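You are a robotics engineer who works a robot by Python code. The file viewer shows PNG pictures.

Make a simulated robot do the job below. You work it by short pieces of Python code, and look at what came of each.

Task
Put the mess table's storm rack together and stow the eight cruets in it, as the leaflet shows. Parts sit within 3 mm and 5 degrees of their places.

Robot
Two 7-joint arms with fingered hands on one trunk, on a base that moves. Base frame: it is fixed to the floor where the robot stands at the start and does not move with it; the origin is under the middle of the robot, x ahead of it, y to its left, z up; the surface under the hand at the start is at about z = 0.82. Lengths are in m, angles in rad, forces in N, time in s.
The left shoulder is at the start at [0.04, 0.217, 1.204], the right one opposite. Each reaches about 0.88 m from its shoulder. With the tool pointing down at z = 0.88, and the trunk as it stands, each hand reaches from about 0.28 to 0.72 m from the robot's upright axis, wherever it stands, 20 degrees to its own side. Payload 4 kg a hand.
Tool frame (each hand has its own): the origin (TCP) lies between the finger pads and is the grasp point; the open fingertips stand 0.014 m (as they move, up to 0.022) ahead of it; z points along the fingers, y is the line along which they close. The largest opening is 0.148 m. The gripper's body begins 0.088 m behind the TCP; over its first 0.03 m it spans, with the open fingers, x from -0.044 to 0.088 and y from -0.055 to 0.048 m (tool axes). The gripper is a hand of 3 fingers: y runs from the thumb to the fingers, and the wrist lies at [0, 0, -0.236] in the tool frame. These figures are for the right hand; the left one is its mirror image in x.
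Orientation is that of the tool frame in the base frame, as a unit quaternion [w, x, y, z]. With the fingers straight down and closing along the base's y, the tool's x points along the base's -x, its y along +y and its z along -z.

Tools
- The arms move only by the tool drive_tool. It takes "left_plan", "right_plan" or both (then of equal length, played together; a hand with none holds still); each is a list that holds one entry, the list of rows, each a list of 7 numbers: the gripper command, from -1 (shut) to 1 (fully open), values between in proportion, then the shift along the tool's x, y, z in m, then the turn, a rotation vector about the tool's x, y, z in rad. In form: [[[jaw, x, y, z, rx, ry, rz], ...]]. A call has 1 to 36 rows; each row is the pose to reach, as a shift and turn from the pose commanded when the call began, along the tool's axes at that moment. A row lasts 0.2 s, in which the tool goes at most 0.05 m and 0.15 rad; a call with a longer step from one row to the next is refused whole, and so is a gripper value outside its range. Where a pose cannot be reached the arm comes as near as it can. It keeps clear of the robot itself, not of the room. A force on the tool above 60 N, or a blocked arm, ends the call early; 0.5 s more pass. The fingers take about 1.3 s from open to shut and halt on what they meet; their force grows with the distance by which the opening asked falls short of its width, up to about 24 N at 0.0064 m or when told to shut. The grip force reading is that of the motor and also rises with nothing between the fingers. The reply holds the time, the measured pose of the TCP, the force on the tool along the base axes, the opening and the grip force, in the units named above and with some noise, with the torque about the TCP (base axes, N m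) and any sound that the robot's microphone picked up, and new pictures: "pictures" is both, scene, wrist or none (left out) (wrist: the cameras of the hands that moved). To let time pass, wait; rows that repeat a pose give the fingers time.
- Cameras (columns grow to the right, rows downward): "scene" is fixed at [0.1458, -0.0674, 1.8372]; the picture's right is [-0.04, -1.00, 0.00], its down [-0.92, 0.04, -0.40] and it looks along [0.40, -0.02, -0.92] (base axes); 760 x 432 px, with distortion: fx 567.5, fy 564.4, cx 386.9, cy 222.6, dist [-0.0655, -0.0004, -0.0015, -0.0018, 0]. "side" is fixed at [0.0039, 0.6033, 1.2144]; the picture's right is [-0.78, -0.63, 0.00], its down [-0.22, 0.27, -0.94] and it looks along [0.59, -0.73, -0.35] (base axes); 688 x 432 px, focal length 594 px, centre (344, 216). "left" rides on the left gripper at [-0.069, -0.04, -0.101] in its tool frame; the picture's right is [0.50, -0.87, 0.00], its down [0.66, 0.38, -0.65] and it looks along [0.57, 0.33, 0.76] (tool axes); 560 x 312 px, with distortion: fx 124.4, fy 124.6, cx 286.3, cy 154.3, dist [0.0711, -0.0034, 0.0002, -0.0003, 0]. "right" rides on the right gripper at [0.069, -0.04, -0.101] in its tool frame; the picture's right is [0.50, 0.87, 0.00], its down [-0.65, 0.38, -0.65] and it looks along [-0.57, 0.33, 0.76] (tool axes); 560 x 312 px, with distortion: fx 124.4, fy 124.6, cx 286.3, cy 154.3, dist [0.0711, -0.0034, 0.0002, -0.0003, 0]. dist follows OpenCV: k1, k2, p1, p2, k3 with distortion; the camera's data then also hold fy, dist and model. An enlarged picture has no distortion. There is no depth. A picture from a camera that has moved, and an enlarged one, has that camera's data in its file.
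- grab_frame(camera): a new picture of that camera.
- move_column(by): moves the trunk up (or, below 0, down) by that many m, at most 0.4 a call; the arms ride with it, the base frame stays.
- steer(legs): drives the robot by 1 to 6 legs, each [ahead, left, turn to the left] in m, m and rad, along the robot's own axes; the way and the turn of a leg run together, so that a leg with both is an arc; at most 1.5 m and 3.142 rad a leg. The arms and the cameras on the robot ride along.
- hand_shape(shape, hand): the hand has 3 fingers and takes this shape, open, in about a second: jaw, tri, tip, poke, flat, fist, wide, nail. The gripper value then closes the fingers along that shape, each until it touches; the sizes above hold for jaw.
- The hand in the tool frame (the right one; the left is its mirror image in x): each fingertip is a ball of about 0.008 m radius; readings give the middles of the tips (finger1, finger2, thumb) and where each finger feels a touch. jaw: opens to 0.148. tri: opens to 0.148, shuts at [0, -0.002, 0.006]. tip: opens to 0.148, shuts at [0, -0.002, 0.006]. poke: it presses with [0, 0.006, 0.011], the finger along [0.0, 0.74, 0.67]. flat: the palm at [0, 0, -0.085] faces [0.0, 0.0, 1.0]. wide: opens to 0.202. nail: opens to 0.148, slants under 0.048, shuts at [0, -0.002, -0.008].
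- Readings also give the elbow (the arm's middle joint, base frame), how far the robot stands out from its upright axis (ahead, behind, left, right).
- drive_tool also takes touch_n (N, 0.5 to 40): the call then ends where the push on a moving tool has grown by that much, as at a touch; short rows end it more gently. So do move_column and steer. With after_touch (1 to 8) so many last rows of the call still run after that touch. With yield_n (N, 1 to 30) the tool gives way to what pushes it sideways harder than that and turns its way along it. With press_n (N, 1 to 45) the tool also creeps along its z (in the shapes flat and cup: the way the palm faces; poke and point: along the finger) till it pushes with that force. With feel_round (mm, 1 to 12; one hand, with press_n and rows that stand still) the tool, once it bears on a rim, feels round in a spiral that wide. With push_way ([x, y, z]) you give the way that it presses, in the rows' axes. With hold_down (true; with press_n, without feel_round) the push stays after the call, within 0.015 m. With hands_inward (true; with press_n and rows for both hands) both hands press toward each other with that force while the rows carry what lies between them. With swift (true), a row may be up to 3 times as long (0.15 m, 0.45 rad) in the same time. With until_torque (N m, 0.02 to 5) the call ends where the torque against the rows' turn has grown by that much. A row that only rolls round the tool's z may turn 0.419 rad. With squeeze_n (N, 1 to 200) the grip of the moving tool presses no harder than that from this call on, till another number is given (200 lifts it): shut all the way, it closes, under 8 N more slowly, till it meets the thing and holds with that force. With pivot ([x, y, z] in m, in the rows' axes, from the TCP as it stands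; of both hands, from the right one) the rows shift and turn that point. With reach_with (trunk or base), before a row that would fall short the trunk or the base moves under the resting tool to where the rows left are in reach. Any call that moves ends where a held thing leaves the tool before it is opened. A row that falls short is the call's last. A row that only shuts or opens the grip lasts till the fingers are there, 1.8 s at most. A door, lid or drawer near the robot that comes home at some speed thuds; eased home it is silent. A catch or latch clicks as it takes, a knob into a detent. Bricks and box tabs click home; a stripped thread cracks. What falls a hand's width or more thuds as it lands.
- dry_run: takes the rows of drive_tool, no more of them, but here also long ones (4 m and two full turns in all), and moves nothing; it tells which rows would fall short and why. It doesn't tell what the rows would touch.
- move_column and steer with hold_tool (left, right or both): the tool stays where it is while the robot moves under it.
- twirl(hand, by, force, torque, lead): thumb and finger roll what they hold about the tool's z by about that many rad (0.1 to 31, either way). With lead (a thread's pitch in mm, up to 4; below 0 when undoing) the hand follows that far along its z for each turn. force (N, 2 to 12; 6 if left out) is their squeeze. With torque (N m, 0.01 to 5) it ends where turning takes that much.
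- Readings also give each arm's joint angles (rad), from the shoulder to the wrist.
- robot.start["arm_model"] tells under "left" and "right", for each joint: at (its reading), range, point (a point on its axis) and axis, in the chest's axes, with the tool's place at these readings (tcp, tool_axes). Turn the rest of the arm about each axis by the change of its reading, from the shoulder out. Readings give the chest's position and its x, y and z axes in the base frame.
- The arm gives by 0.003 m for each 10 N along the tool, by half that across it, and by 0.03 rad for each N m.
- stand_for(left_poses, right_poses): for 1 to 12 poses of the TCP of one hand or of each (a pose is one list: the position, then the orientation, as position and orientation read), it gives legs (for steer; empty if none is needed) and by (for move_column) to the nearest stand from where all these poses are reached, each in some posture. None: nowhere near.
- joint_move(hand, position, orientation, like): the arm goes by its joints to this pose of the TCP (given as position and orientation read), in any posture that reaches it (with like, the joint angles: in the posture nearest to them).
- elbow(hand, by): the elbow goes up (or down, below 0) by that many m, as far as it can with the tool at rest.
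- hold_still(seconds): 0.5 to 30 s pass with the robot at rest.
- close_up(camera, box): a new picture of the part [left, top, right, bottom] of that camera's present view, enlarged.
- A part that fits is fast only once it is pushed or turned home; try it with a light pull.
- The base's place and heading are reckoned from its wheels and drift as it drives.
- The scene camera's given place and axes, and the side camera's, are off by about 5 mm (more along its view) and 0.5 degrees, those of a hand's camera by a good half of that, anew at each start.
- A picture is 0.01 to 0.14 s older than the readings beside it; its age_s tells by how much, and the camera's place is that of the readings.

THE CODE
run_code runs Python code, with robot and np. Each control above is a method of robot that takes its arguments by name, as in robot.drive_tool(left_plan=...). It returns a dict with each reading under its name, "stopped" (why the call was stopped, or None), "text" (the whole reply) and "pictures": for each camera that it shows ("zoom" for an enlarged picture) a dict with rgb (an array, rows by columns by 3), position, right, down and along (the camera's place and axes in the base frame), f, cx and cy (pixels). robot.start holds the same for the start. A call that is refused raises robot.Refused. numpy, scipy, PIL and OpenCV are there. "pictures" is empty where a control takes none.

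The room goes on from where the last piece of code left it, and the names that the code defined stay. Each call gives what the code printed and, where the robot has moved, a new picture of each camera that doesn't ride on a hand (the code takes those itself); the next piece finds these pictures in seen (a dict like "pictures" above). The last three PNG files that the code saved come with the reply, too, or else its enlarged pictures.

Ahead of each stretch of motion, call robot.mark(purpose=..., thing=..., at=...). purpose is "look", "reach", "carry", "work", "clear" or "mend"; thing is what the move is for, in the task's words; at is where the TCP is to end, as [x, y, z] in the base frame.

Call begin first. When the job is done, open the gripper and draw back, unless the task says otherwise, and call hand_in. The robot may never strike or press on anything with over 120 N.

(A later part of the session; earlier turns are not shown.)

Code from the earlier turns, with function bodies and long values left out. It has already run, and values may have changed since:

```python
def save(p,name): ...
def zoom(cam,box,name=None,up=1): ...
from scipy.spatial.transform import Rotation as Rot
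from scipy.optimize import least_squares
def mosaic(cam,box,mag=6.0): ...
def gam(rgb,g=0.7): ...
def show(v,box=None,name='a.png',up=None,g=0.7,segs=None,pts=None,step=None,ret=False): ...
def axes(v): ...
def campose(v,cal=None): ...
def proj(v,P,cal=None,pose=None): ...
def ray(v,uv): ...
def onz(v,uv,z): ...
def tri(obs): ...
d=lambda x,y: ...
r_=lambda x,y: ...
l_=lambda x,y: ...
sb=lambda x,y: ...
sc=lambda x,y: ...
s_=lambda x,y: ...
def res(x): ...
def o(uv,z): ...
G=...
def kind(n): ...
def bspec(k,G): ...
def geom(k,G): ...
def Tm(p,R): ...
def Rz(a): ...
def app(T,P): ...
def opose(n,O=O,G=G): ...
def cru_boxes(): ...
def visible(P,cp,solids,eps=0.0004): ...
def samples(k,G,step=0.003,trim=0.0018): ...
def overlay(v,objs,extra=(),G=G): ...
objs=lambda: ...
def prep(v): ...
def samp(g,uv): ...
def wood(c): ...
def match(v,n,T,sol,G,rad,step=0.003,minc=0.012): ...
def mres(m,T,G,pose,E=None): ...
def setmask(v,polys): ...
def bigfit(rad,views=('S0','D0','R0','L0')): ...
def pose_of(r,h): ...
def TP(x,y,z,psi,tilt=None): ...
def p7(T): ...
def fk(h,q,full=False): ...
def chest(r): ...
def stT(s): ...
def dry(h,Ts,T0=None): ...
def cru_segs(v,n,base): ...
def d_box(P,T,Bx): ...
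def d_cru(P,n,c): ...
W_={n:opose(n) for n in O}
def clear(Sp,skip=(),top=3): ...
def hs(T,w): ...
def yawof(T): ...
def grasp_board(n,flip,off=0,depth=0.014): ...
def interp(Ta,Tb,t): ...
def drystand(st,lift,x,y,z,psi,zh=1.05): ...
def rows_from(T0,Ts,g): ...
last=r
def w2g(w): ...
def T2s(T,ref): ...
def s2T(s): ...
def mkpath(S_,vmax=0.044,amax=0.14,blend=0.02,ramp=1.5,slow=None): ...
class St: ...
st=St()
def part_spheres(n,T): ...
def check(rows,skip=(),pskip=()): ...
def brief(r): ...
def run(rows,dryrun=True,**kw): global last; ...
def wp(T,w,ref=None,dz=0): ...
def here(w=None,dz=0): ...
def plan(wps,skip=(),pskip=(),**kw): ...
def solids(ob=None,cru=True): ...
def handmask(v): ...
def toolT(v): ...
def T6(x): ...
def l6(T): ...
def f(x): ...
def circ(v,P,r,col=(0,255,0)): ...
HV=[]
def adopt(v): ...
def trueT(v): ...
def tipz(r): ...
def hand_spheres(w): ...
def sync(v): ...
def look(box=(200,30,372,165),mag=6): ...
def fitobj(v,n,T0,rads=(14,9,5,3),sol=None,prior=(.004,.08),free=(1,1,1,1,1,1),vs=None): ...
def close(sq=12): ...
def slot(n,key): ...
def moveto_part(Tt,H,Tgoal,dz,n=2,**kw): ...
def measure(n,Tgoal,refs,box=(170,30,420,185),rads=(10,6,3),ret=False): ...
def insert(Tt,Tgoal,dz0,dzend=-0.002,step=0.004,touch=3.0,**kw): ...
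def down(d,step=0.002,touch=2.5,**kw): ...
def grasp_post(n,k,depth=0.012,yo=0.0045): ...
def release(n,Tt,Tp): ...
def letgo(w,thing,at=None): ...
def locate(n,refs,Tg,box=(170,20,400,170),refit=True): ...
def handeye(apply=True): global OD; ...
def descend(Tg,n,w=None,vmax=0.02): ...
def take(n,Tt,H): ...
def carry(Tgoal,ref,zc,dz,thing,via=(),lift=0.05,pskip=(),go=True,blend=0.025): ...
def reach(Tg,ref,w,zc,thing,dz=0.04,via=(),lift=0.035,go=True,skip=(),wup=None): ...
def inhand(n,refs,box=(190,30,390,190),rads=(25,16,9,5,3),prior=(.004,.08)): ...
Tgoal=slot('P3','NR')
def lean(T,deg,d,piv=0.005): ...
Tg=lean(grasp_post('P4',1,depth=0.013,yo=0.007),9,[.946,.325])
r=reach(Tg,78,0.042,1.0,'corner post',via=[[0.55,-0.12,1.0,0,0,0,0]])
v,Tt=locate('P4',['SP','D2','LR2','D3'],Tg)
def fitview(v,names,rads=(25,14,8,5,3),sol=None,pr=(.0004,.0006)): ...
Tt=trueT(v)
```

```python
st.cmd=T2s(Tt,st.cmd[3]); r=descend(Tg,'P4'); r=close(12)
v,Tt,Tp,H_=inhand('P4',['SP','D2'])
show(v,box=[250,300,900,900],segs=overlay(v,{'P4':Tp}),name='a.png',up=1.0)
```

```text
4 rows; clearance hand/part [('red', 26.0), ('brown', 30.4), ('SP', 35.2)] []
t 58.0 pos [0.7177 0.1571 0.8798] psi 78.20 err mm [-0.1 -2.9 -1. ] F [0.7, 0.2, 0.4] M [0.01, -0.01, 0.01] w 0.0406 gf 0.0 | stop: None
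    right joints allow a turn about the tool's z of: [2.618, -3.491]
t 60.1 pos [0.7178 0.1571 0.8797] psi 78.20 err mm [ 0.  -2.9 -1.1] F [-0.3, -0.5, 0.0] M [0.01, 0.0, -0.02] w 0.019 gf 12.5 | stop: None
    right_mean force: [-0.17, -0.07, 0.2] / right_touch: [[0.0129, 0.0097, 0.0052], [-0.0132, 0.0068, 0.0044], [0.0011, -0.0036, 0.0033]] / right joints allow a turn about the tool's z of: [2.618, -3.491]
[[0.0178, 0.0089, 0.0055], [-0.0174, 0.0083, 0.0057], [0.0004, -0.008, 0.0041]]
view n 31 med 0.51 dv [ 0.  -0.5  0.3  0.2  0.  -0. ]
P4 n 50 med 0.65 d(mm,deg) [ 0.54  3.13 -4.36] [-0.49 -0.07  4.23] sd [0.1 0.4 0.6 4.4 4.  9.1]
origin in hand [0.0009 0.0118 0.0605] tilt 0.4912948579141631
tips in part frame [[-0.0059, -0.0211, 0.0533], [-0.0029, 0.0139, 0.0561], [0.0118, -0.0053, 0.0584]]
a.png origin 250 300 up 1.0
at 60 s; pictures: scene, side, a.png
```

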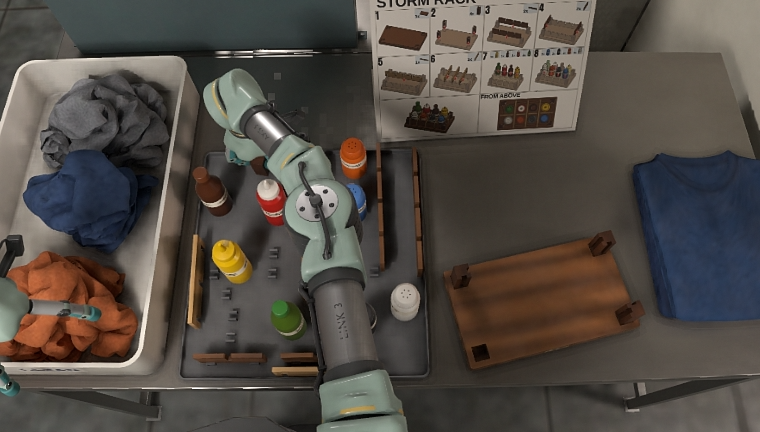

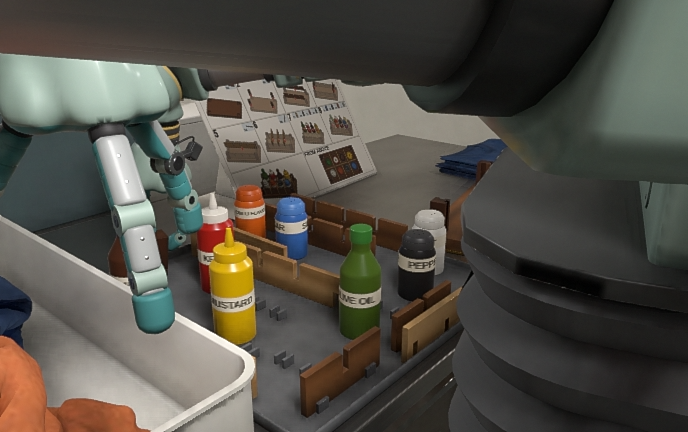

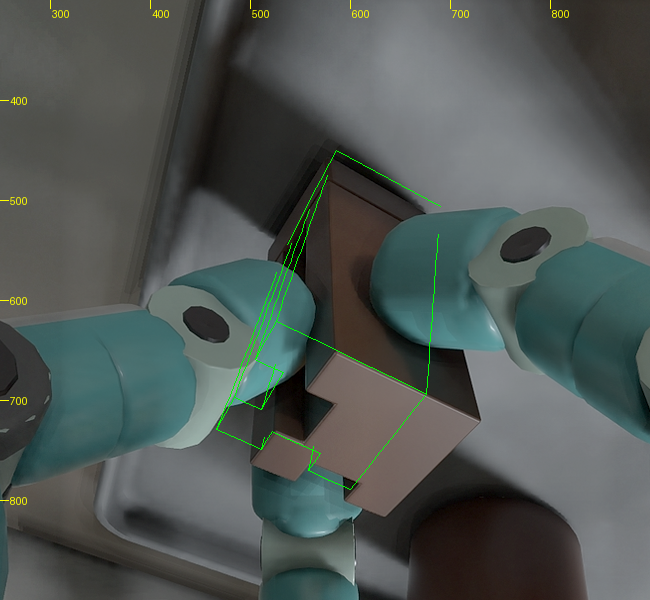

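```python
def score(v,n,T,sol=()):
    m=match(v,n,T,list(sol)+[(T,geom(kind(n),G)[1])],G,3,step=0.002)
    return 0 if m is None else int((np.abs(mres(m,T,G,campose(v)))<0.9).sum())
def tilted(T,Tt,deg,half):
    y=Tt[:3,1].copy(); y[2]=0; y/=np.linalg.norm(y); piv=T[:3,3]+y*half*np.sign(deg); Rr=Rot.from_rotvec(np.cross([0,0,1.],y)*np.radians(deg)).as_matrix()
    return Tm(piv-Rr@piv,Rr)@T
c=[fitobj(v,'P4',tilted(W_['P4'],Tt,a,0.013),rads=(18,10,5,3)) for a in(4,7,10)]; sc2=[score(v,'P4',T) for T in c]; print(sc2)
Tp=c[int(np.argmax(sc2))]; H_=np.linalg.inv(Tt)@Tp; print(H_[:3],np.degrees(np.arccos(Tp[2,2])),app(np.linalg.inv(H_),last['right_fingertips']))
show(v,box=[250,300,900,900],segs=overlay(v,{'P4':Tp}),name='a.png',up=1.0)
```

```text
P4 n 74 med 0.37 d(mm,deg) [-0.2   1.31  0.82] [ 2.94 -2.5   0.33] sd [0.1 0.2 0.3 2.2 2.6 4.8]
P4 n 76 med 0.42 d(mm,deg) [ 1.34  1.37 -0.02] [2.85 0.48 0.53] sd [0.1 0.2 0.3 2.9 2.6 5.9]
P4 n 54 med 0.40 d(mm,deg) [ 0.74 -1.5   2.46] [ 2.16  0.11 -2.12] sd [0.2 0.3 0.4 2.7 4.5 7.6]
[55, 54, 34]
[[-0.0094 -0.9996 -0.0246  0.0004]
 [-0.9997  0.0099 -0.0219  0.0106]
 [ 0.0221  0.0243 -0.9994  0.0544]] 7.1168859759372705 [[ 0.0004 -0.0186  0.0485]
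 [ 0.0014  0.0166  0.0492]
 [ 0.0174 -0.0014  0.0507]]
a.png origin 250 300 up 1.0
at 60 s; pictures: a.png
```

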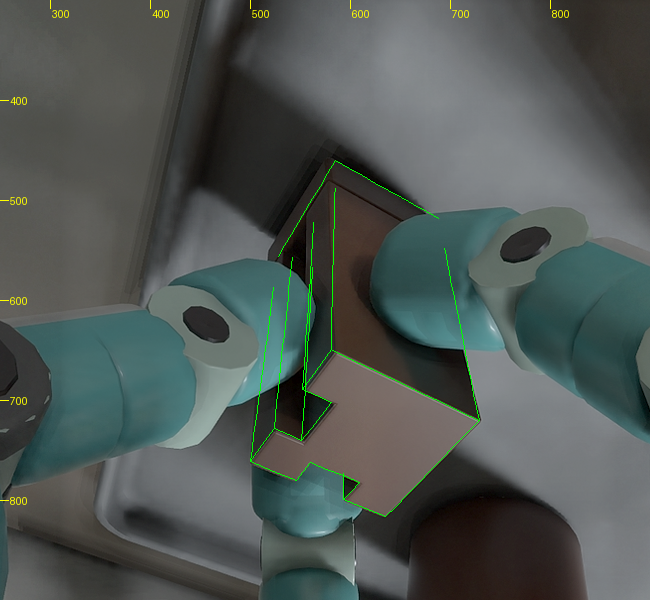

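```python
take('P4',Tt,H_); Tgoal=slot('P4','NL')
r=carry(Tgoal,11,1.04,0.020,'corner post',via=[[0.52,-0.1,1.03,0,0,0,0]])
print(r['right_joint angles'])
v,Tt,Tp=measure('P4',Tgoal,['B','P2','P1','P3'],box=(150,30,420,185),rads=(20,12,6,3))
show(v,segs=overlay(v,{**W_,'P4':Tp}),name='a.png',up=0.9)
```

```text
21 rows; clearance hand/part [('red', 26.6), ('brown', 34.6), ('SP', 44.4)] [('B', 8.3), ('red', 42.0), ('white', 54.1)]
t 65.8 pos [ 0.3281 -0.2486  0.9045] psi 10.33 err mm [ 3.3 -3.5 -3.3] F [0.3, -0.6, -0.7] M [-0.02, -0.02, -0.04] w 0.0186 gf 12.6 | stop: None
    right_touch: [[0.0119, 0.0086, 0.0053], [-0.0138, 0.0087, 0.0046], [0.0016, -0.0037, 0.0037]] / right joints allow a turn about the tool's z of: [1.92, -4.887]
[1.648, 1.868, -1.881, 2.374, -2.302, 1.691, 1.676]
view n 103 med 0.45 dv [-1.  -0.3 -0.   0.1  0.3  0. ]
P4 n 108 med 0.30 d(mm,deg) [ 1.05 -0.19  0.72] [-0.06 -1.85 -0.05] sd [0.1 0.1 0.2 1.9 1.9 4.1]
part vs goal mm [ 1.63  1.51 18.44] deg [-0.08 -1.53 -0.05]
a.png origin 0 0 up 0.9
at 66 s; pictures: scene, side, a.png
```

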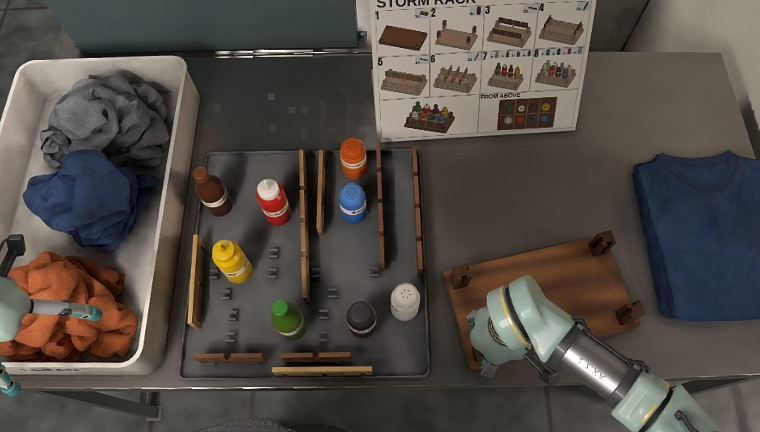

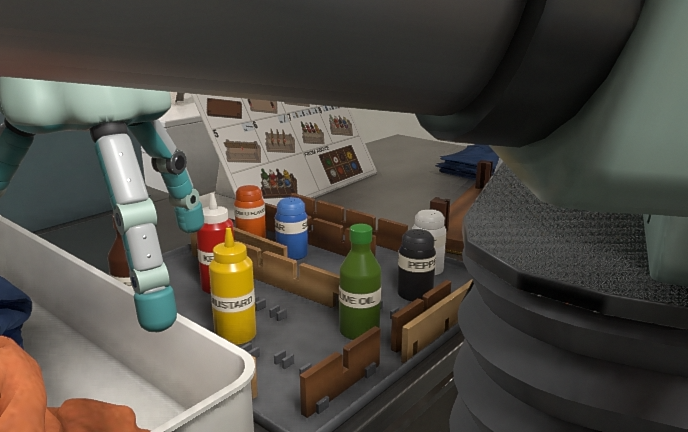

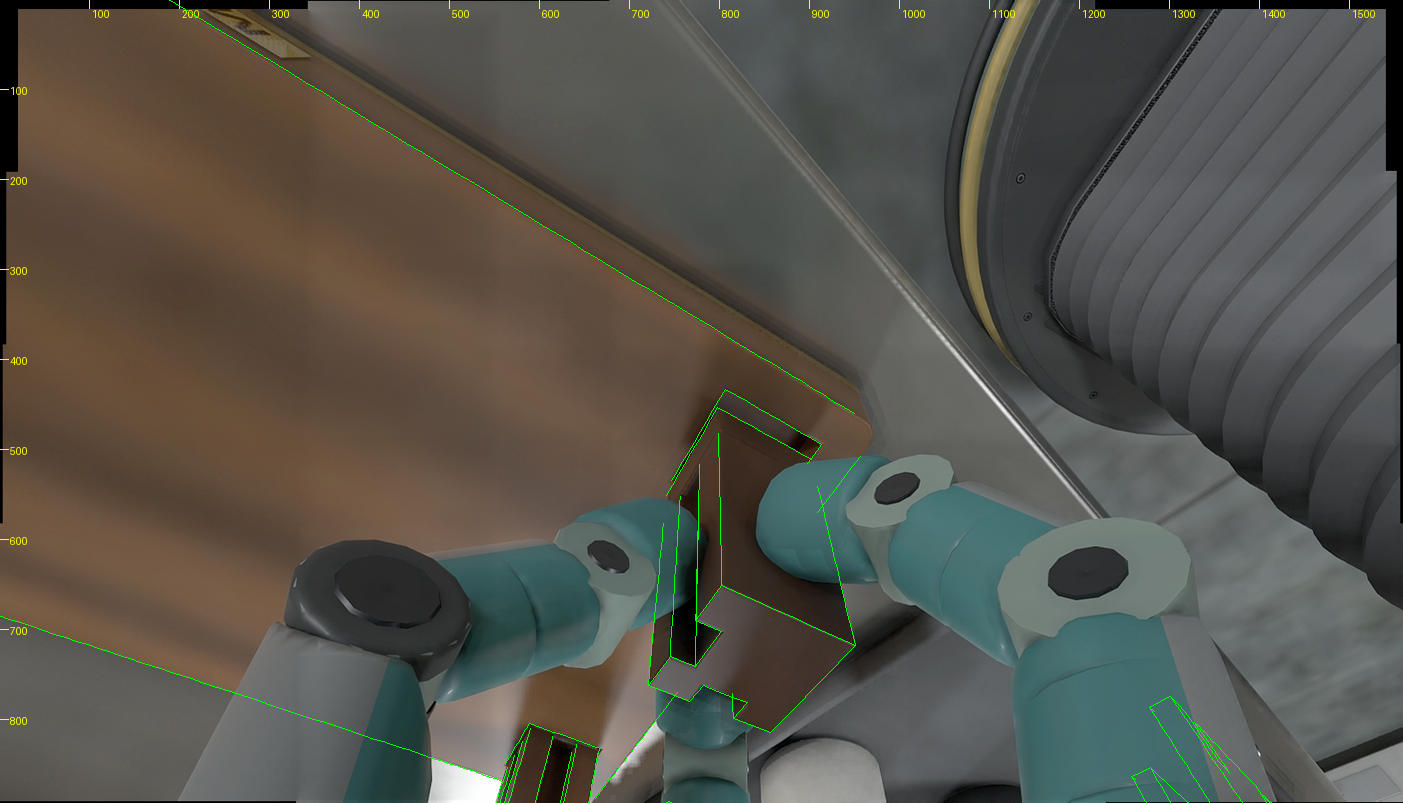

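```python
r=moveto_part(Tt,st.held[1],Tgoal,0.0142)
v,Tt,Tp=measure('P4',Tgoal,['B','P2'],box=(170,40,400,185))
show(v,box=[450,250,950,800],segs=overlay(v,{**W_,'P4':Tp}),name='a.png',up=1.5,g=0.5)
```

```text
t 66.8 pos [ 0.3275 -0.2486  0.8993] psi 10.55 err mm [ 2.6 -3.8 -1.7] F [0.2, -0.7, -0.6] M [0.03, 0.03, -0.03] w 0.0189 gf 8.8 | stop: None
    right_touch: [[0.0122, 0.0084, 0.0054], [-0.0141, 0.009, 0.0037], [0.0012, -0.0036, 0.0036]] / right joints allow a turn about the tool's z of: [1.92, -4.887]
view n 84 med 0.32 dv [-0.5  0.  -0.8 -0.2  0.4  0.5]
P4 n 108 med 0.33 d(mm,deg) [ 0.15 -0.16  0.15] [-0.31  0.23  0.23] sd [0.1 0.1 0.2 1.7 2.9 3.8]
part vs goal mm [ 0.49 -0.43 14.47] deg [-0.31  0.33  0.2 ]
a.png origin 450 250 up 1.5
at 67 s; pictures: scene, side, a.png
```

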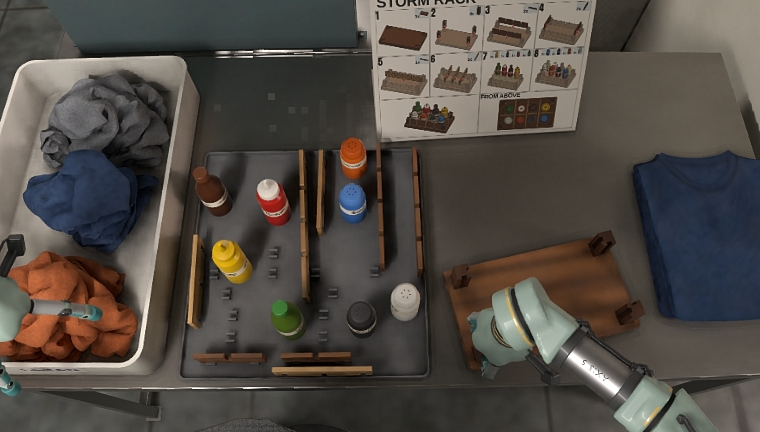

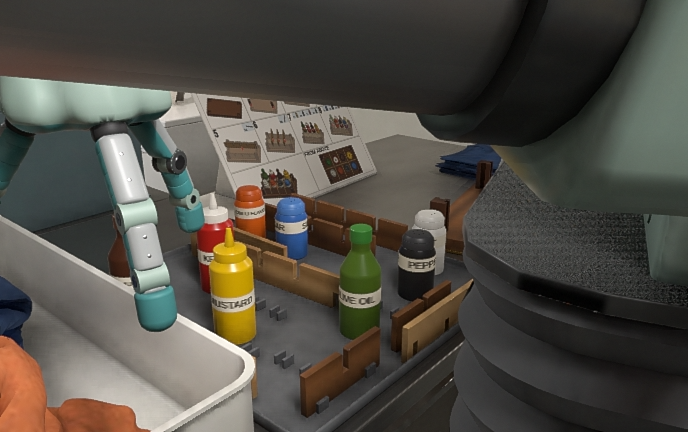

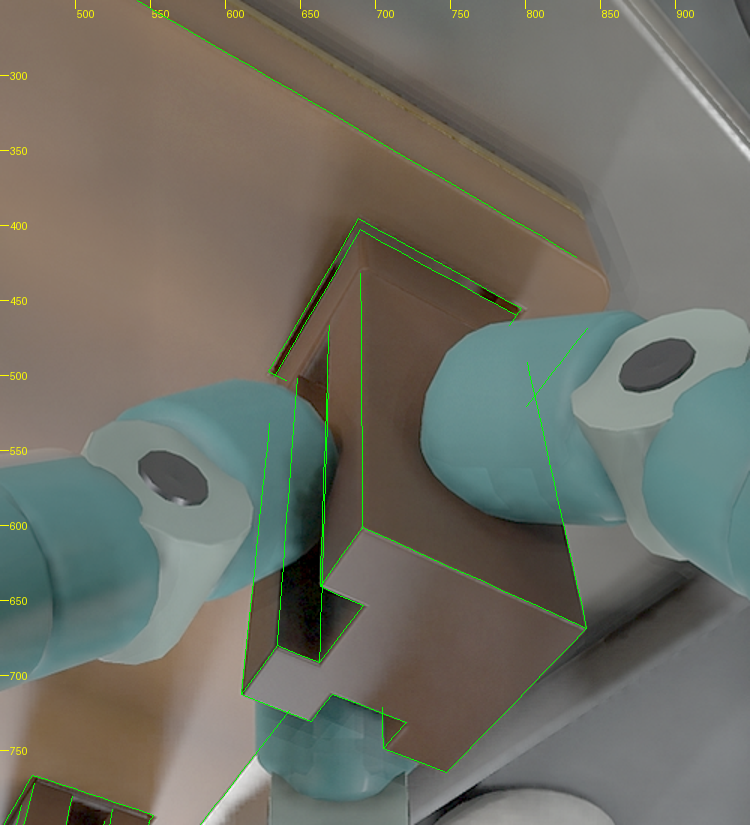

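```python
r=insert(Tt,Tgoal,0.0138,dzend=-0.003,touch=2.5)
v,Tt,Tp=measure('P4',Tgoal,['B','P2'],box=(170,40,400,185))
show(v,box=[450,250,950,800],name='a.png',up=1.0,g=0.5)
```

```text
STOPPED
t 68.7 pos [ 0.328  -0.2479  0.8869] psi 10.55 err mm [0. 0. 0.] F [0.6, 0.2, 0.3] M [0.03, 0.02, 0.01] w 0.0196 gf 11.4 | stop: stopped in row 6 (right hand): the force on the tool changed by as much as was asked; the commanded pose now lies on the row's line, as far along as the tool got
    right_touch: [[0.0116, 0.0089, 0.005], [-0.0135, 0.0089, 0.0034], [0.0026, -0.0038, 0.0041]] / right joints allow a turn about the tool's z of: [1.92, -4.887] / stopped in row 6 (right hand): the force on the tool changed by as much as was asked; the commanded pose now lies on the row's line, as far along as the tool got
view n 50 med 0.32 dv [ 0.1  0.   0.1  0.1 -0.1 -0. ]
P4 n 89 med 0.27 d(mm,deg) [-0.09  0.34  0.05] [-0.1  -0.02 -0.36] sd [0.2 0.3 0.2 5.4 3.8 4.1]
part vs goal mm [0.09 1.19 0.09] deg [ 0.02 -0.25 -0.16]
a.png origin 450 250 up 1.0
at 69 s; pictures: scene, side, a.png
```

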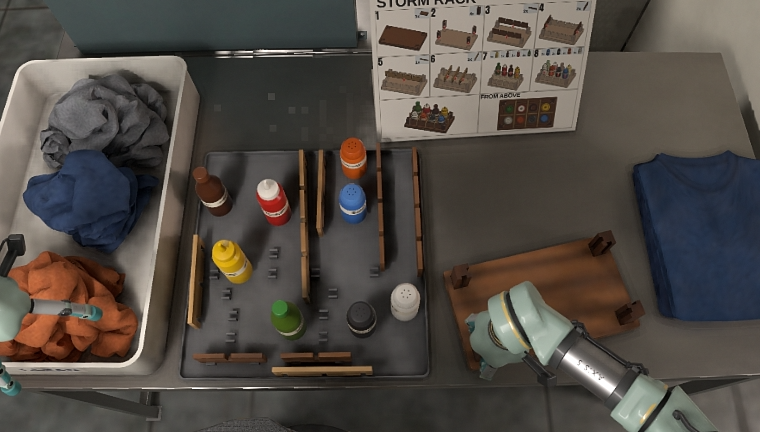

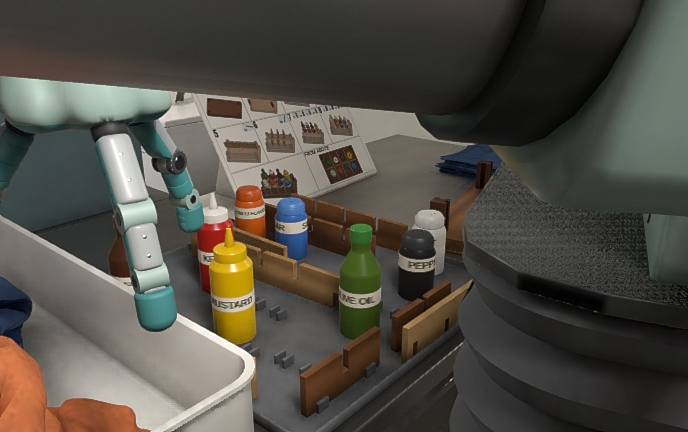

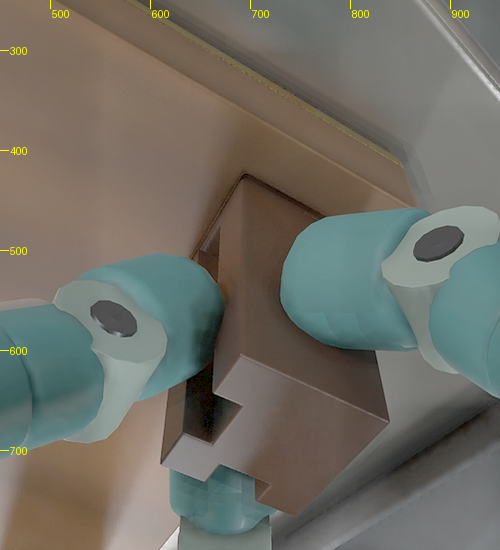

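```python
release('P4',Tt,Tgoal)
letgo(0.040,'corner post')
def grasp_board(n,flip,off=0,depth=0.012,yo=0.0035):
    T=W_[n]; c=app(T,[off,0,0]); Tg=TP(c[0],c[1],c[2]+G['H']-depth+0.005,yawof(T)+180*flip); Tg[:3,3]+=Tg[:3,1]*yo; return Tg
Tg=grasp_board('LR1',0,0,depth=0.014)
r=reach(Tg,0,0.032,0.945,'long rail',dz=0.038)
print(r['right_joint angles'])
v,Tt=locate('LR1',['LR2','D2','SP'],Tg)
show(v,segs=overlay(v,W_,cru_boxes()),name='a.png',up=0.6)
```

```text
t 70.2 pos [ 0.3278 -0.2479  0.8871] psi 10.55 err mm [ 2.1 -3.5  0.3] F [-0.7, -0.5, 0.0] M [0.0, -0.02, 0.04] w 0.0407 gf 0.1 | stop: None
    right_mean force: [-0.17, -0.17, 0.04] / right joints allow a turn about the tool's z of: [1.92, -4.887]
10 rows; clearance hand/part [('P4', 2.6), ('LR1', 15.3), ('P2', 30.4)] []
t 72.6 pos [ 0.6018 -0.1415  0.9015] psi -0.69 err mm [-0.5 -4.1  1.7] F [0.6, 0.3, -0.2] M [-0.01, -0.03, 0.02] w 0.0306 gf 0.1 | stop: None
    right joints allow a turn about the tool's z of: [1.571, -4.712]
[1.477, 1.047, -1.665, 1.447, -2.096, 1.658, 1.758]
view n 323 med 0.41 dv [-0.5 -1.2 -0.1 -0.5  0.1  0.4]
tool vs grasp mm [  1.6  -0.9 -40.1] deg [-0.2   0.07 -0.21]
a.png origin 0 0 up 0.6
at 73 s; pictures: scene, side, a.png
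```

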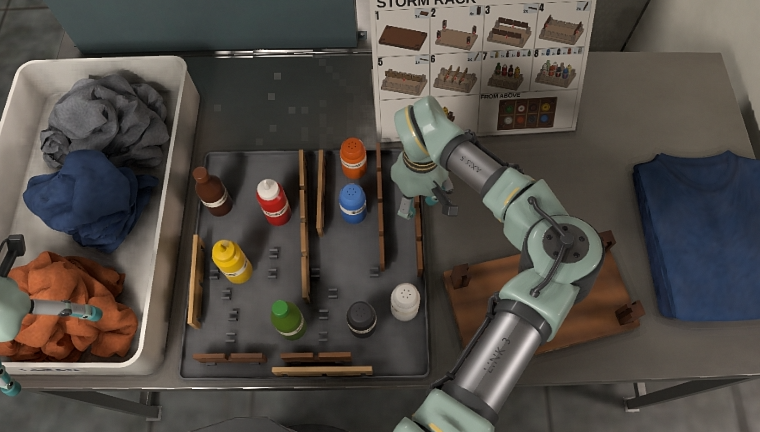

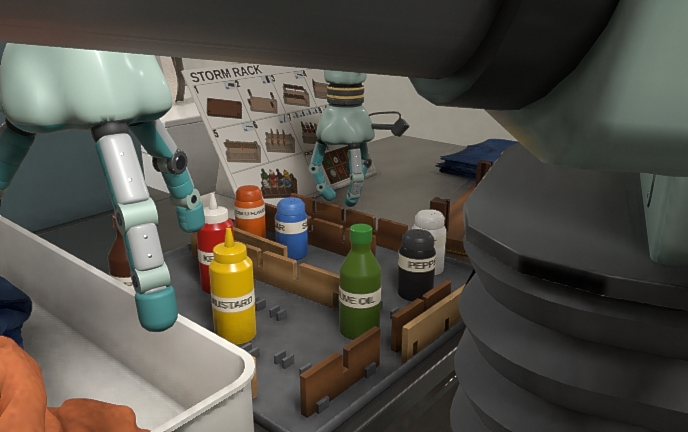

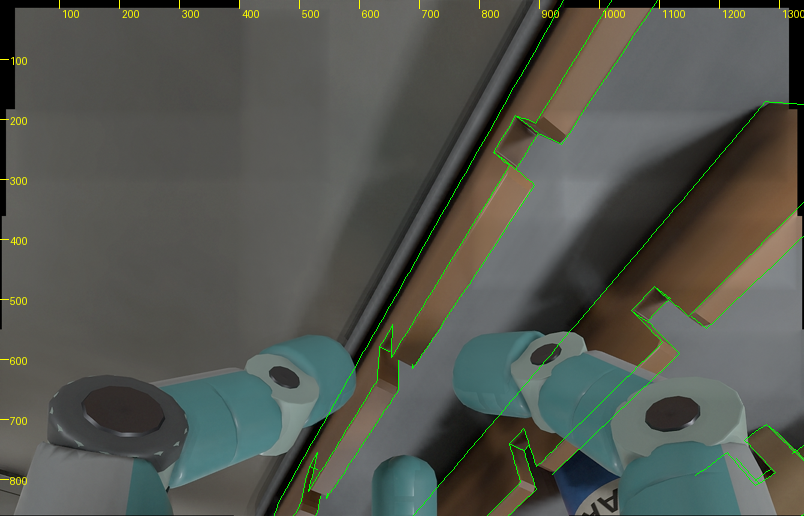

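```python
r=descend(Tg,'LR1'); r=close(20)
def inhand(n,refs,box=(170,0,400,200),tilts=(0,-4,4),half=0.004):
    v=look(box); fitview(v,refs,rads=(8,5,3)); Tt=trueT(v); sol=solids({k:T for k,T in W_.items() if k!=n})
    c=[fitobj(v,n,tilted(W_[n],Tt,a+1e-6,half),rads=(18,10,5,3),sol=sol,prior=(.003,.05)) for a in tilts]; sc2=[score(v,n,T,sol) for T in c]; print(sc2)
    Tp=c[int(np.argmax(sc2))]; H=np.linalg.inv(Tt)@Tp; d=l6(np.linalg.inv(W_[n])@Tp); print('origin in hand',H[:3,3],'moved mm',np.round(d[:3]*1000,1),'deg',np.round(np.degrees(d[3:]),2))
    print('tips in part frame',app(np.linalg.inv(H),last['right_fingertips']).round(4).tolist()); return v,Tt,Tp,H
v,Tt,Tp,H_=inhand('LR1',['LR2','D2','SP'])
show(v,segs=overlay(v,{'LR1':Tp}),name='a.png',up=0.9)
```

```text
4 rows; clearance hand/part [('LR2', 30.5), ('blue', 63.4), ('P2', 73.6)] []
t 73.9 pos [ 0.6057 -0.1397  0.8603] psi -1.15 err mm [ 3.4 -2.3 -1.5] F [0.7, 0.3, 0.2] M [0.02, 0.01, 0.0] w 0.0306 gf 0.1 | stop: None
    right joints allow a turn about the tool's z of: [1.222, -4.887]
t 75.3 pos [ 0.6057 -0.1397  0.8598] psi -1.15 err mm [ 3.4 -2.3 -2. ] F [-0.2, 0.7, 0.1] M [-0.02, 0.01, 0.02] w 0.0058 gf 6.7 | stop: None
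    right_mean force: [-0.21, -0.03, 0.11] / right_touch: [-, [-0.0086, -0.0017, 0.0069], [-0.0008, -0.009, 0.0081]] / right joints allow a turn about the tool's z of: [1.222, -4.887]
[[0.0125, 0.007, 0.0062], [-0.0078, 0.0061, 0.0076], [-0.0004, -0.0144, 0.0066]]
view n 121 med 0.41 dv [-0.2 -0.4 -0.1  0.2  0.6 -0.3]
LR1 n 211 med 0.49 d(mm,deg) [-0.34 -0.31 -0.68] [ 1.39 -0.56 -0.29] sd [0.  0.1 0.2 2.5 2.  0.6]
LR1 n 211 med 0.57 d(mm,deg) [-0.29  1.62 -1.08] [-3.08 -0.47 -0.23] sd [0.  0.  0.2 3.1 2.  0.7]
LR1 n 96 med 0.42 d(mm,deg) [-0.49 -1.79  4.05] [-9.   -0.09  0.49] sd [0.  0.1 0.2 4.8 2.8 1.1]
[135, 132, 57]
origin in hand [ 0.0004 -0.0036  0.0379] moved mm [-0.   0.4 -0.7] deg [ 1.39 -0.56 -0.29]
tips in part frame [[-0.0118, 0.0115, 0.0315], [0.0085, 0.0106, 0.0299], [0.0011, -0.0099, 0.0316]]
a.png origin 0 0 up 0.9
at 75 s; pictures: scene, side, a.png
```

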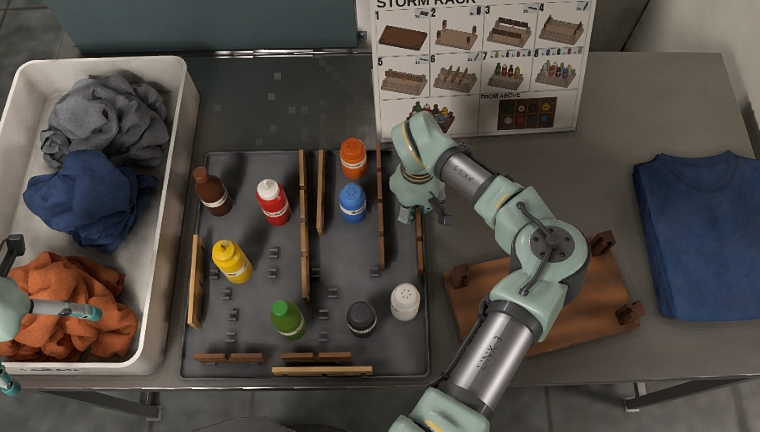

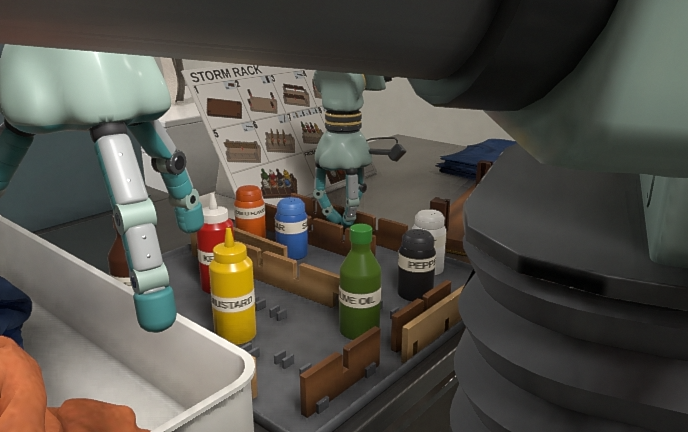

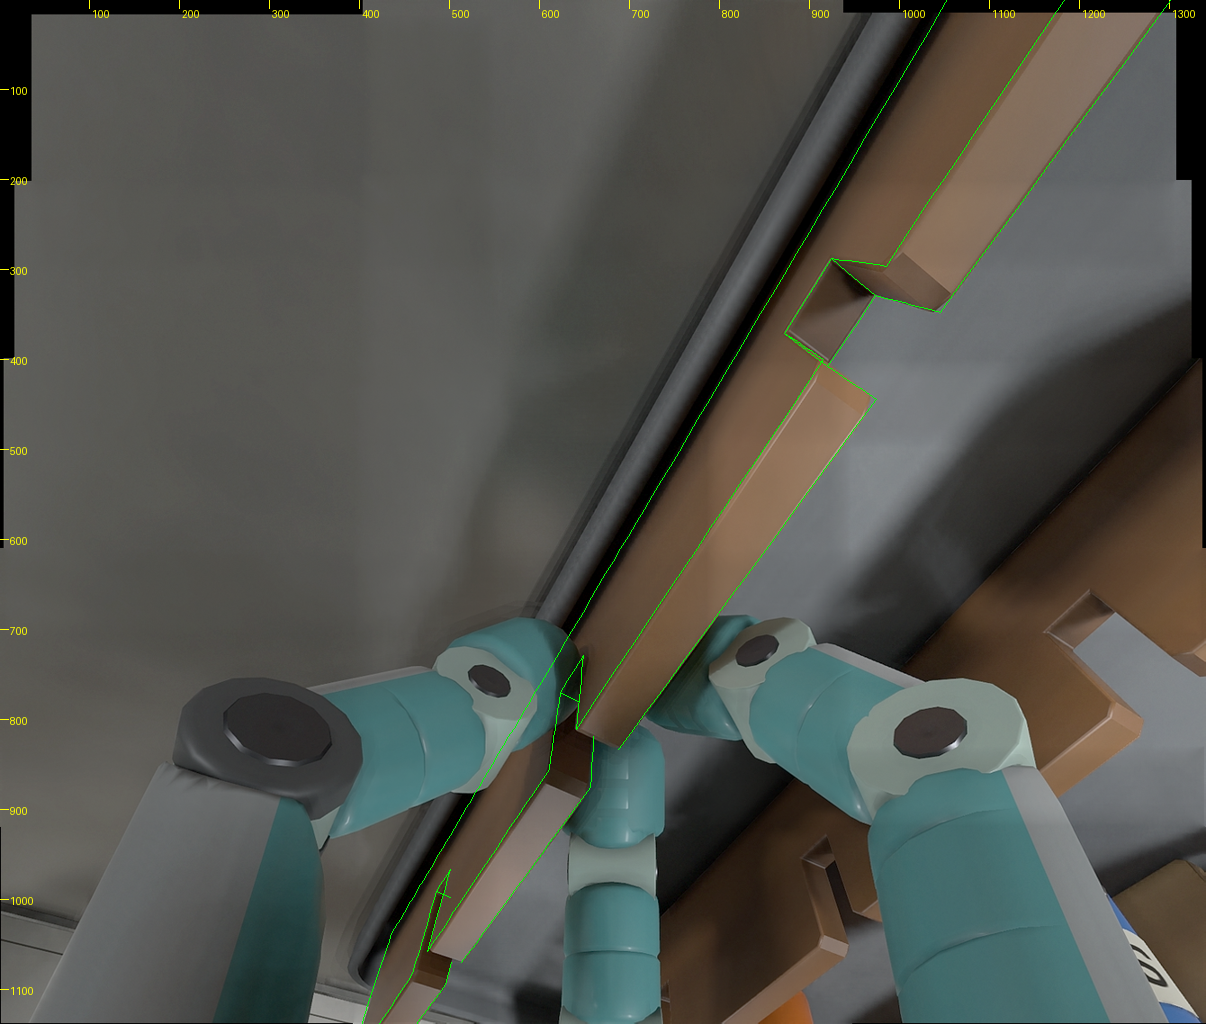

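```python
s=here(w=0.0); r=run([s,s],dryrun=False,squeeze_n=200); print(r['right_fingertips'])
```

```text
t 75.9 pos [ 0.6044 -0.139   0.8598] psi -1.15 err mm [ 2.1 -1.6 -2. ] F [-0.1, 0.0, 0.0] M [-0.02, 0.02, 0.01] w 0.0053 gf 23.9 | stop: None
    right_mean force: [0.47, 0.4, -0.24] / right_touch: [-, -, [0.0004, -0.0081, 0.0088]] / right joints allow a turn about the tool's z of: [1.222, -4.887]
[[0.0063, 0.0043, 0.0035], [-0.0038, 0.0043, 0.0041], [0.0004, -0.0076, 0.0049]]
at 76 s; pictures: scene, side
```

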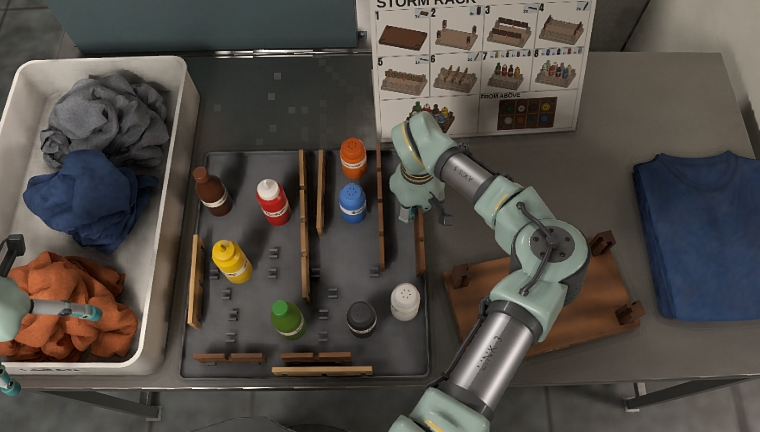

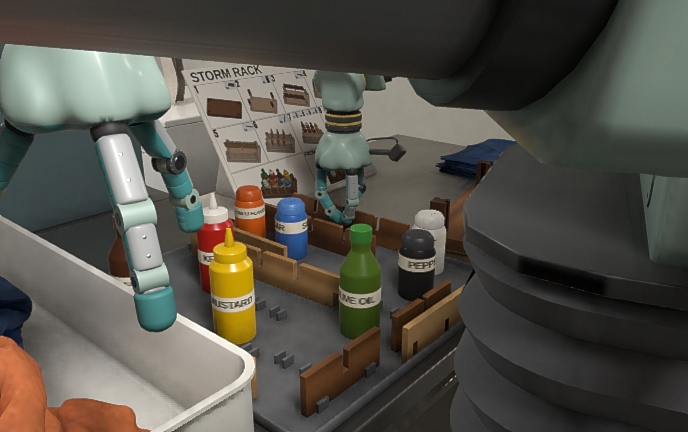

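```python
v,Tt,Tp,H_=inhand('LR1',['LR2','D2','SP'])
vd=mosaic('side',[300,170,400,250])
show(v,box=[350,450,1100,1100],name='a.png',up=1.4); show(vd,segs=overlay(vd,{'LR1':Tp},cru_boxes()),name='b.png',up=1.5)
```

```text
view n 122 med 0.41 dv [-0.2 -0.4 -0.1  0.3  0.4 -0.2]
LR1 n 85 med 0.51 d(mm,deg) [-0.94 -0.94  5.52] [-3.72  0.16  0.88] sd [0.  0.1 0.3 4.2 3.  1.2]
LR1 n 164 med 0.27 d(mm,deg) [-0.64 -0.39 -0.22] [ 4.6  -0.5  -0.28] sd [0.  0.1 0.3 1.8 3.2 0.6]
LR1 n 97 med 0.30 d(mm,deg) [-0.98  0.66 -2.89] [-0.06  0.29 -0.05] sd [0.  0.2 0.4 4.2 2.9 1.3]
[48, 128, 74]
origin in hand [ 0.0005 -0.0019  0.0365] moved mm [-0.4  2.   0.3] deg [ 8.6  -0.51 -0.3 ]
tips in part frame [[-0.0055, 0.0113, 0.0317], [0.0046, 0.0112, 0.031], [0.0004, -0.0007, 0.0321]]
a.png origin 350 450 up 1.4
b.png origin 0 0 up 1.5
at 76 s; pictures: a.png, b.png
```

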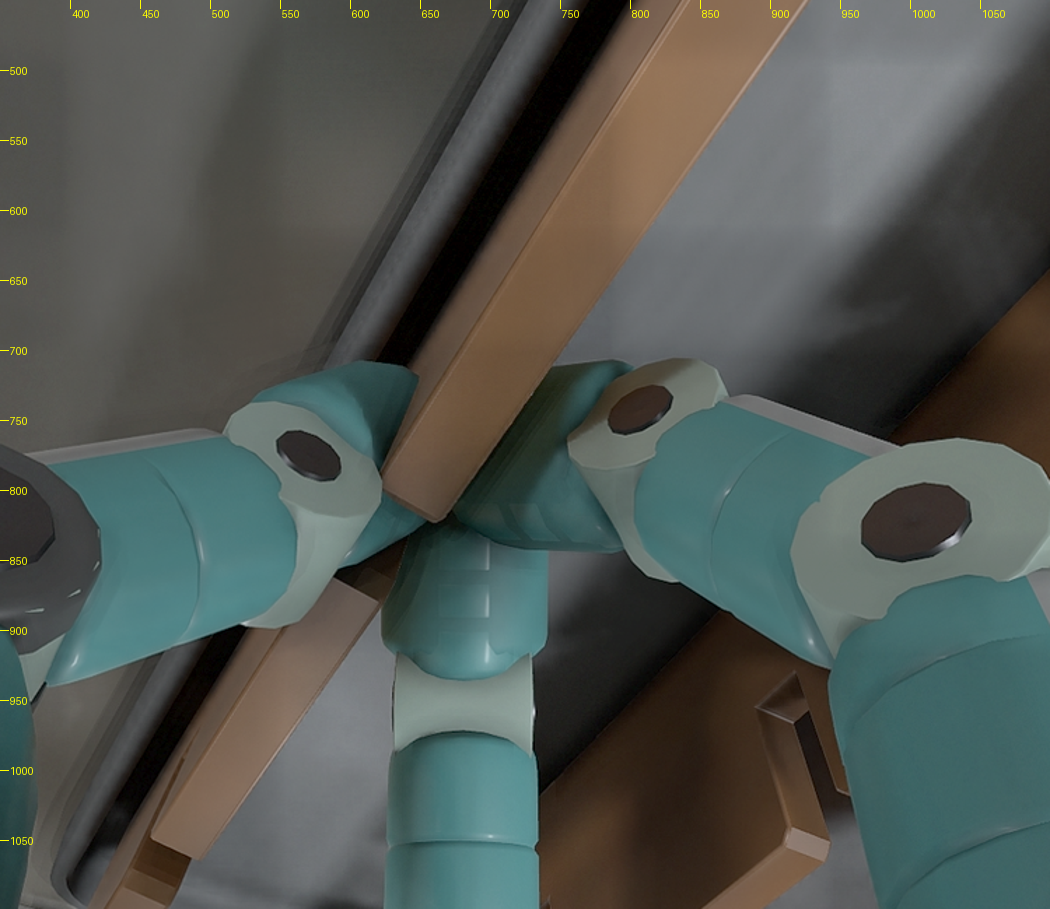

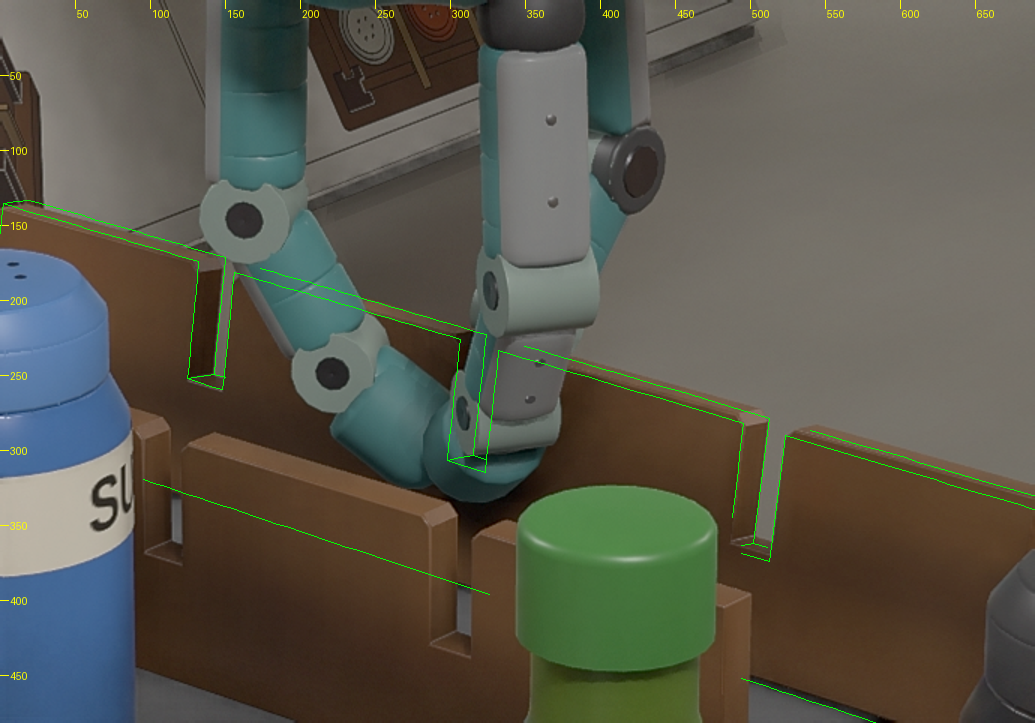

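```python
def rackview(mag=6):
    return mosaic('scene',[435,222,650,372],mag)
vs=rackview()
for n in('P2','P1','P3','P4'):
    sol=solids({k:T for k,T in W_.items() if k!=n})
    T=fitobj(vs,n,W_[n],rads=(6,4,3),sol=sol,free=(1,1,0,0,0,1),prior=(.001,.03)); print('   in rack frame',l6(np.linalg.inv(W_['B'])@T)[:3]*1000)
Tb=fitobj(vs,'B',W_['B'],rads=(5,3),sol=solids({k:T for k,T in W_.items() if k!='B'}),free=(1,1,0,0,0,1))
show(vs,segs=overlay(vs,W_),name='a.png',up=1.1)
```

```text
P2 n 131 med 0.38 d(mm,deg) [-0.17  0.21  0.  ] [ 0.    0.   -1.52] sd [0.1 0.1 4.8]
   in rack frame [ 68.1708 135.7886 -11.7   ]
P1 n 131 med 0.22 d(mm,deg) [-0.48 -0.04  0.  ] [0.   0.   0.38] sd [0.1 0.  4.6]
   in rack frame [  68.0443 -136.4826  -11.7   ]
P3 n 135 med 0.26 d(mm,deg) [ 0.46 -0.07  0.  ] [0.   0.   0.49] sd [0.  0.1 3.4]
   in rack frame [ -67.5369 -136.0716  -11.7   ]
P4 n 3 med 0.00 d(mm,deg) [0. 0. 0.] [0. 0. 0.] sd [ 1.  1. 30.]
   in rack frame [-68.  136.  -11.7]
B n 116 med 0.31 d(mm,deg) [-0.06  0.07  0.  ] [ 0.    0.   -0.01] sd [0.1 0.1 0.5]
a.png origin 0 0 up 1.1
at 76 s; pictures: a.png
```

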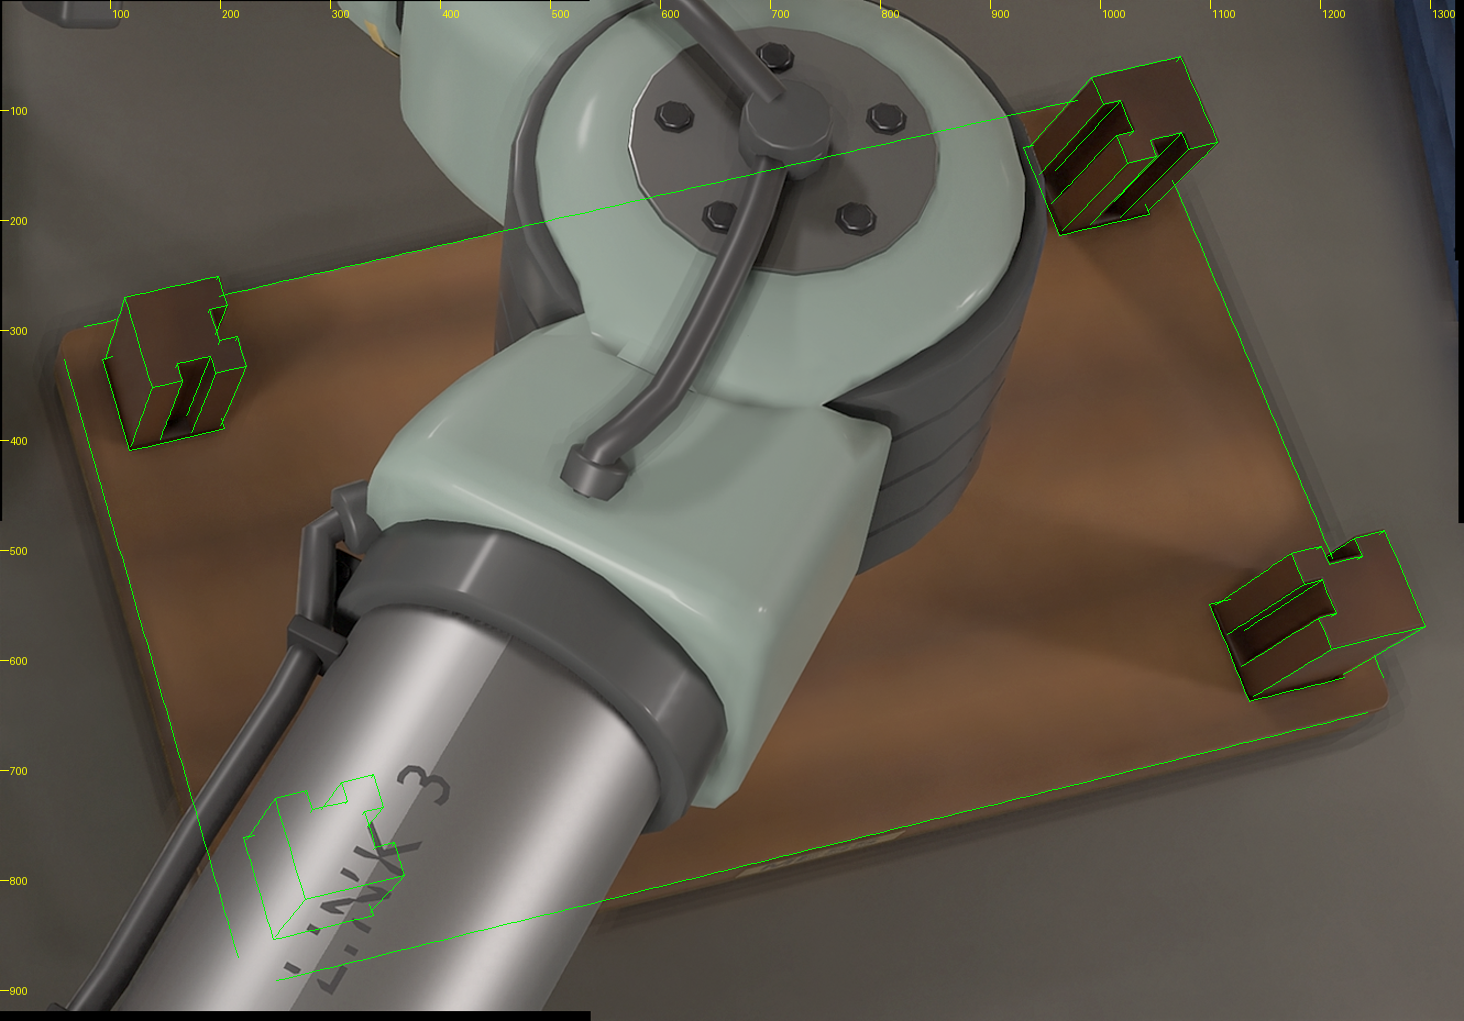

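```python
def refit_rack(vs,names,free=(1,1,0,0,0,1)):
    for n in names:
        sol=solids({k:T for k,T in W_.items() if k!=n})
        W_[n]=fitobj(vs,n,W_[n],rads=(6,4,3),sol=sol,free=free,prior=(.001,.03))
refit_rack(vs,['P2','P1','P3'])
def railslot(n,pa,pb,ref):
    a,b=W_[pa][:3,3],W_[pb][:3,3]; c=(a+b)/2; yaw=np.degrees(np.arctan2(*(a-b)[[1,0]])); yaw+=180*np.round((ref-yaw)/180)
    return Tm([c[0],c[1],W_['B'][2,3]],Rz(np.radians(yaw)))
take('LR1',Tt,H_); Tgoal=railslot('LR1','P2','P1',101); PT_=G['PH']-G['SD']
r=carry(Tgoal,101,0.985,PT_+0.009,'long rail',lift=0.06)
print(r['right_joint angles'],r['right_fingertips'])
v,Tt,Tp=measure('LR1',Tgoal,['B','P2','P1','P3','P4'],box=(150,0,440,215),rads=(20,12,6,3))
show(v,segs=overlay(v,{**W_,'LR1':Tp}),name='a.png',up=0.85)
```

```text
P2 n 131 med 0.38 d(mm,deg) [-0.17  0.21  0.  ] [ 0.    0.   -1.52] sd [0.1 0.1 4.8]
P1 n 131 med 0.22 d(mm,deg) [-0.48 -0.04  0.  ] [0.   0.   0.38] sd [0.1 0.  4.6]
P3 n 135 med 0.26 d(mm,deg) [ 0.46 -0.07  0.  ] [0.   0.   0.49] sd [0.  0.1 3.4]
18 rows; clearance hand/part [('LR2', 35.3), ('blue', 65.8), ('orange', 79.0)] [('P2', 9.0), ('P1', 9.0), ('white', 39.1)]
t 80.1 pos [ 0.4773 -0.3478  0.9422] psi 101.15 err mm [ 1.2 -3.7 -1.1] F [-0.6, -0.5, -1.1] M [0.0, 0.01, -0.01] w 0.0053 gf 24.2 | stop: None
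    right_touch: [-, -, [0.0009, -0.008, 0.0078]] / right joints allow a turn about the tool's z of: [3.316, -2.618]
[1.66, 1.709, -1.745, 1.763, -2.103, 1.585, -0.326] [[0.0063, 0.0043, 0.0035], [-0.0038, 0.0043, 0.0041], [0.0004, -0.0076, 0.0049]]
view n 275 med 0.36 dv [-0.4 -0.9  0.6 -0.5  0.9 -0.7]
LR1 n 194 med 0.31 d(mm,deg) [ 0.03 -0.17 -0.05] [0.57 0.21 0.12] sd [0.1 0.  0.3 1.4 2.4 0.4]
part vs goal mm [-0.34  1.36 61.82] deg [0.28 0.17 0.09]
a.png origin 0 0 up 0.85
at 80 s; pictures: scene, side, a.png
```

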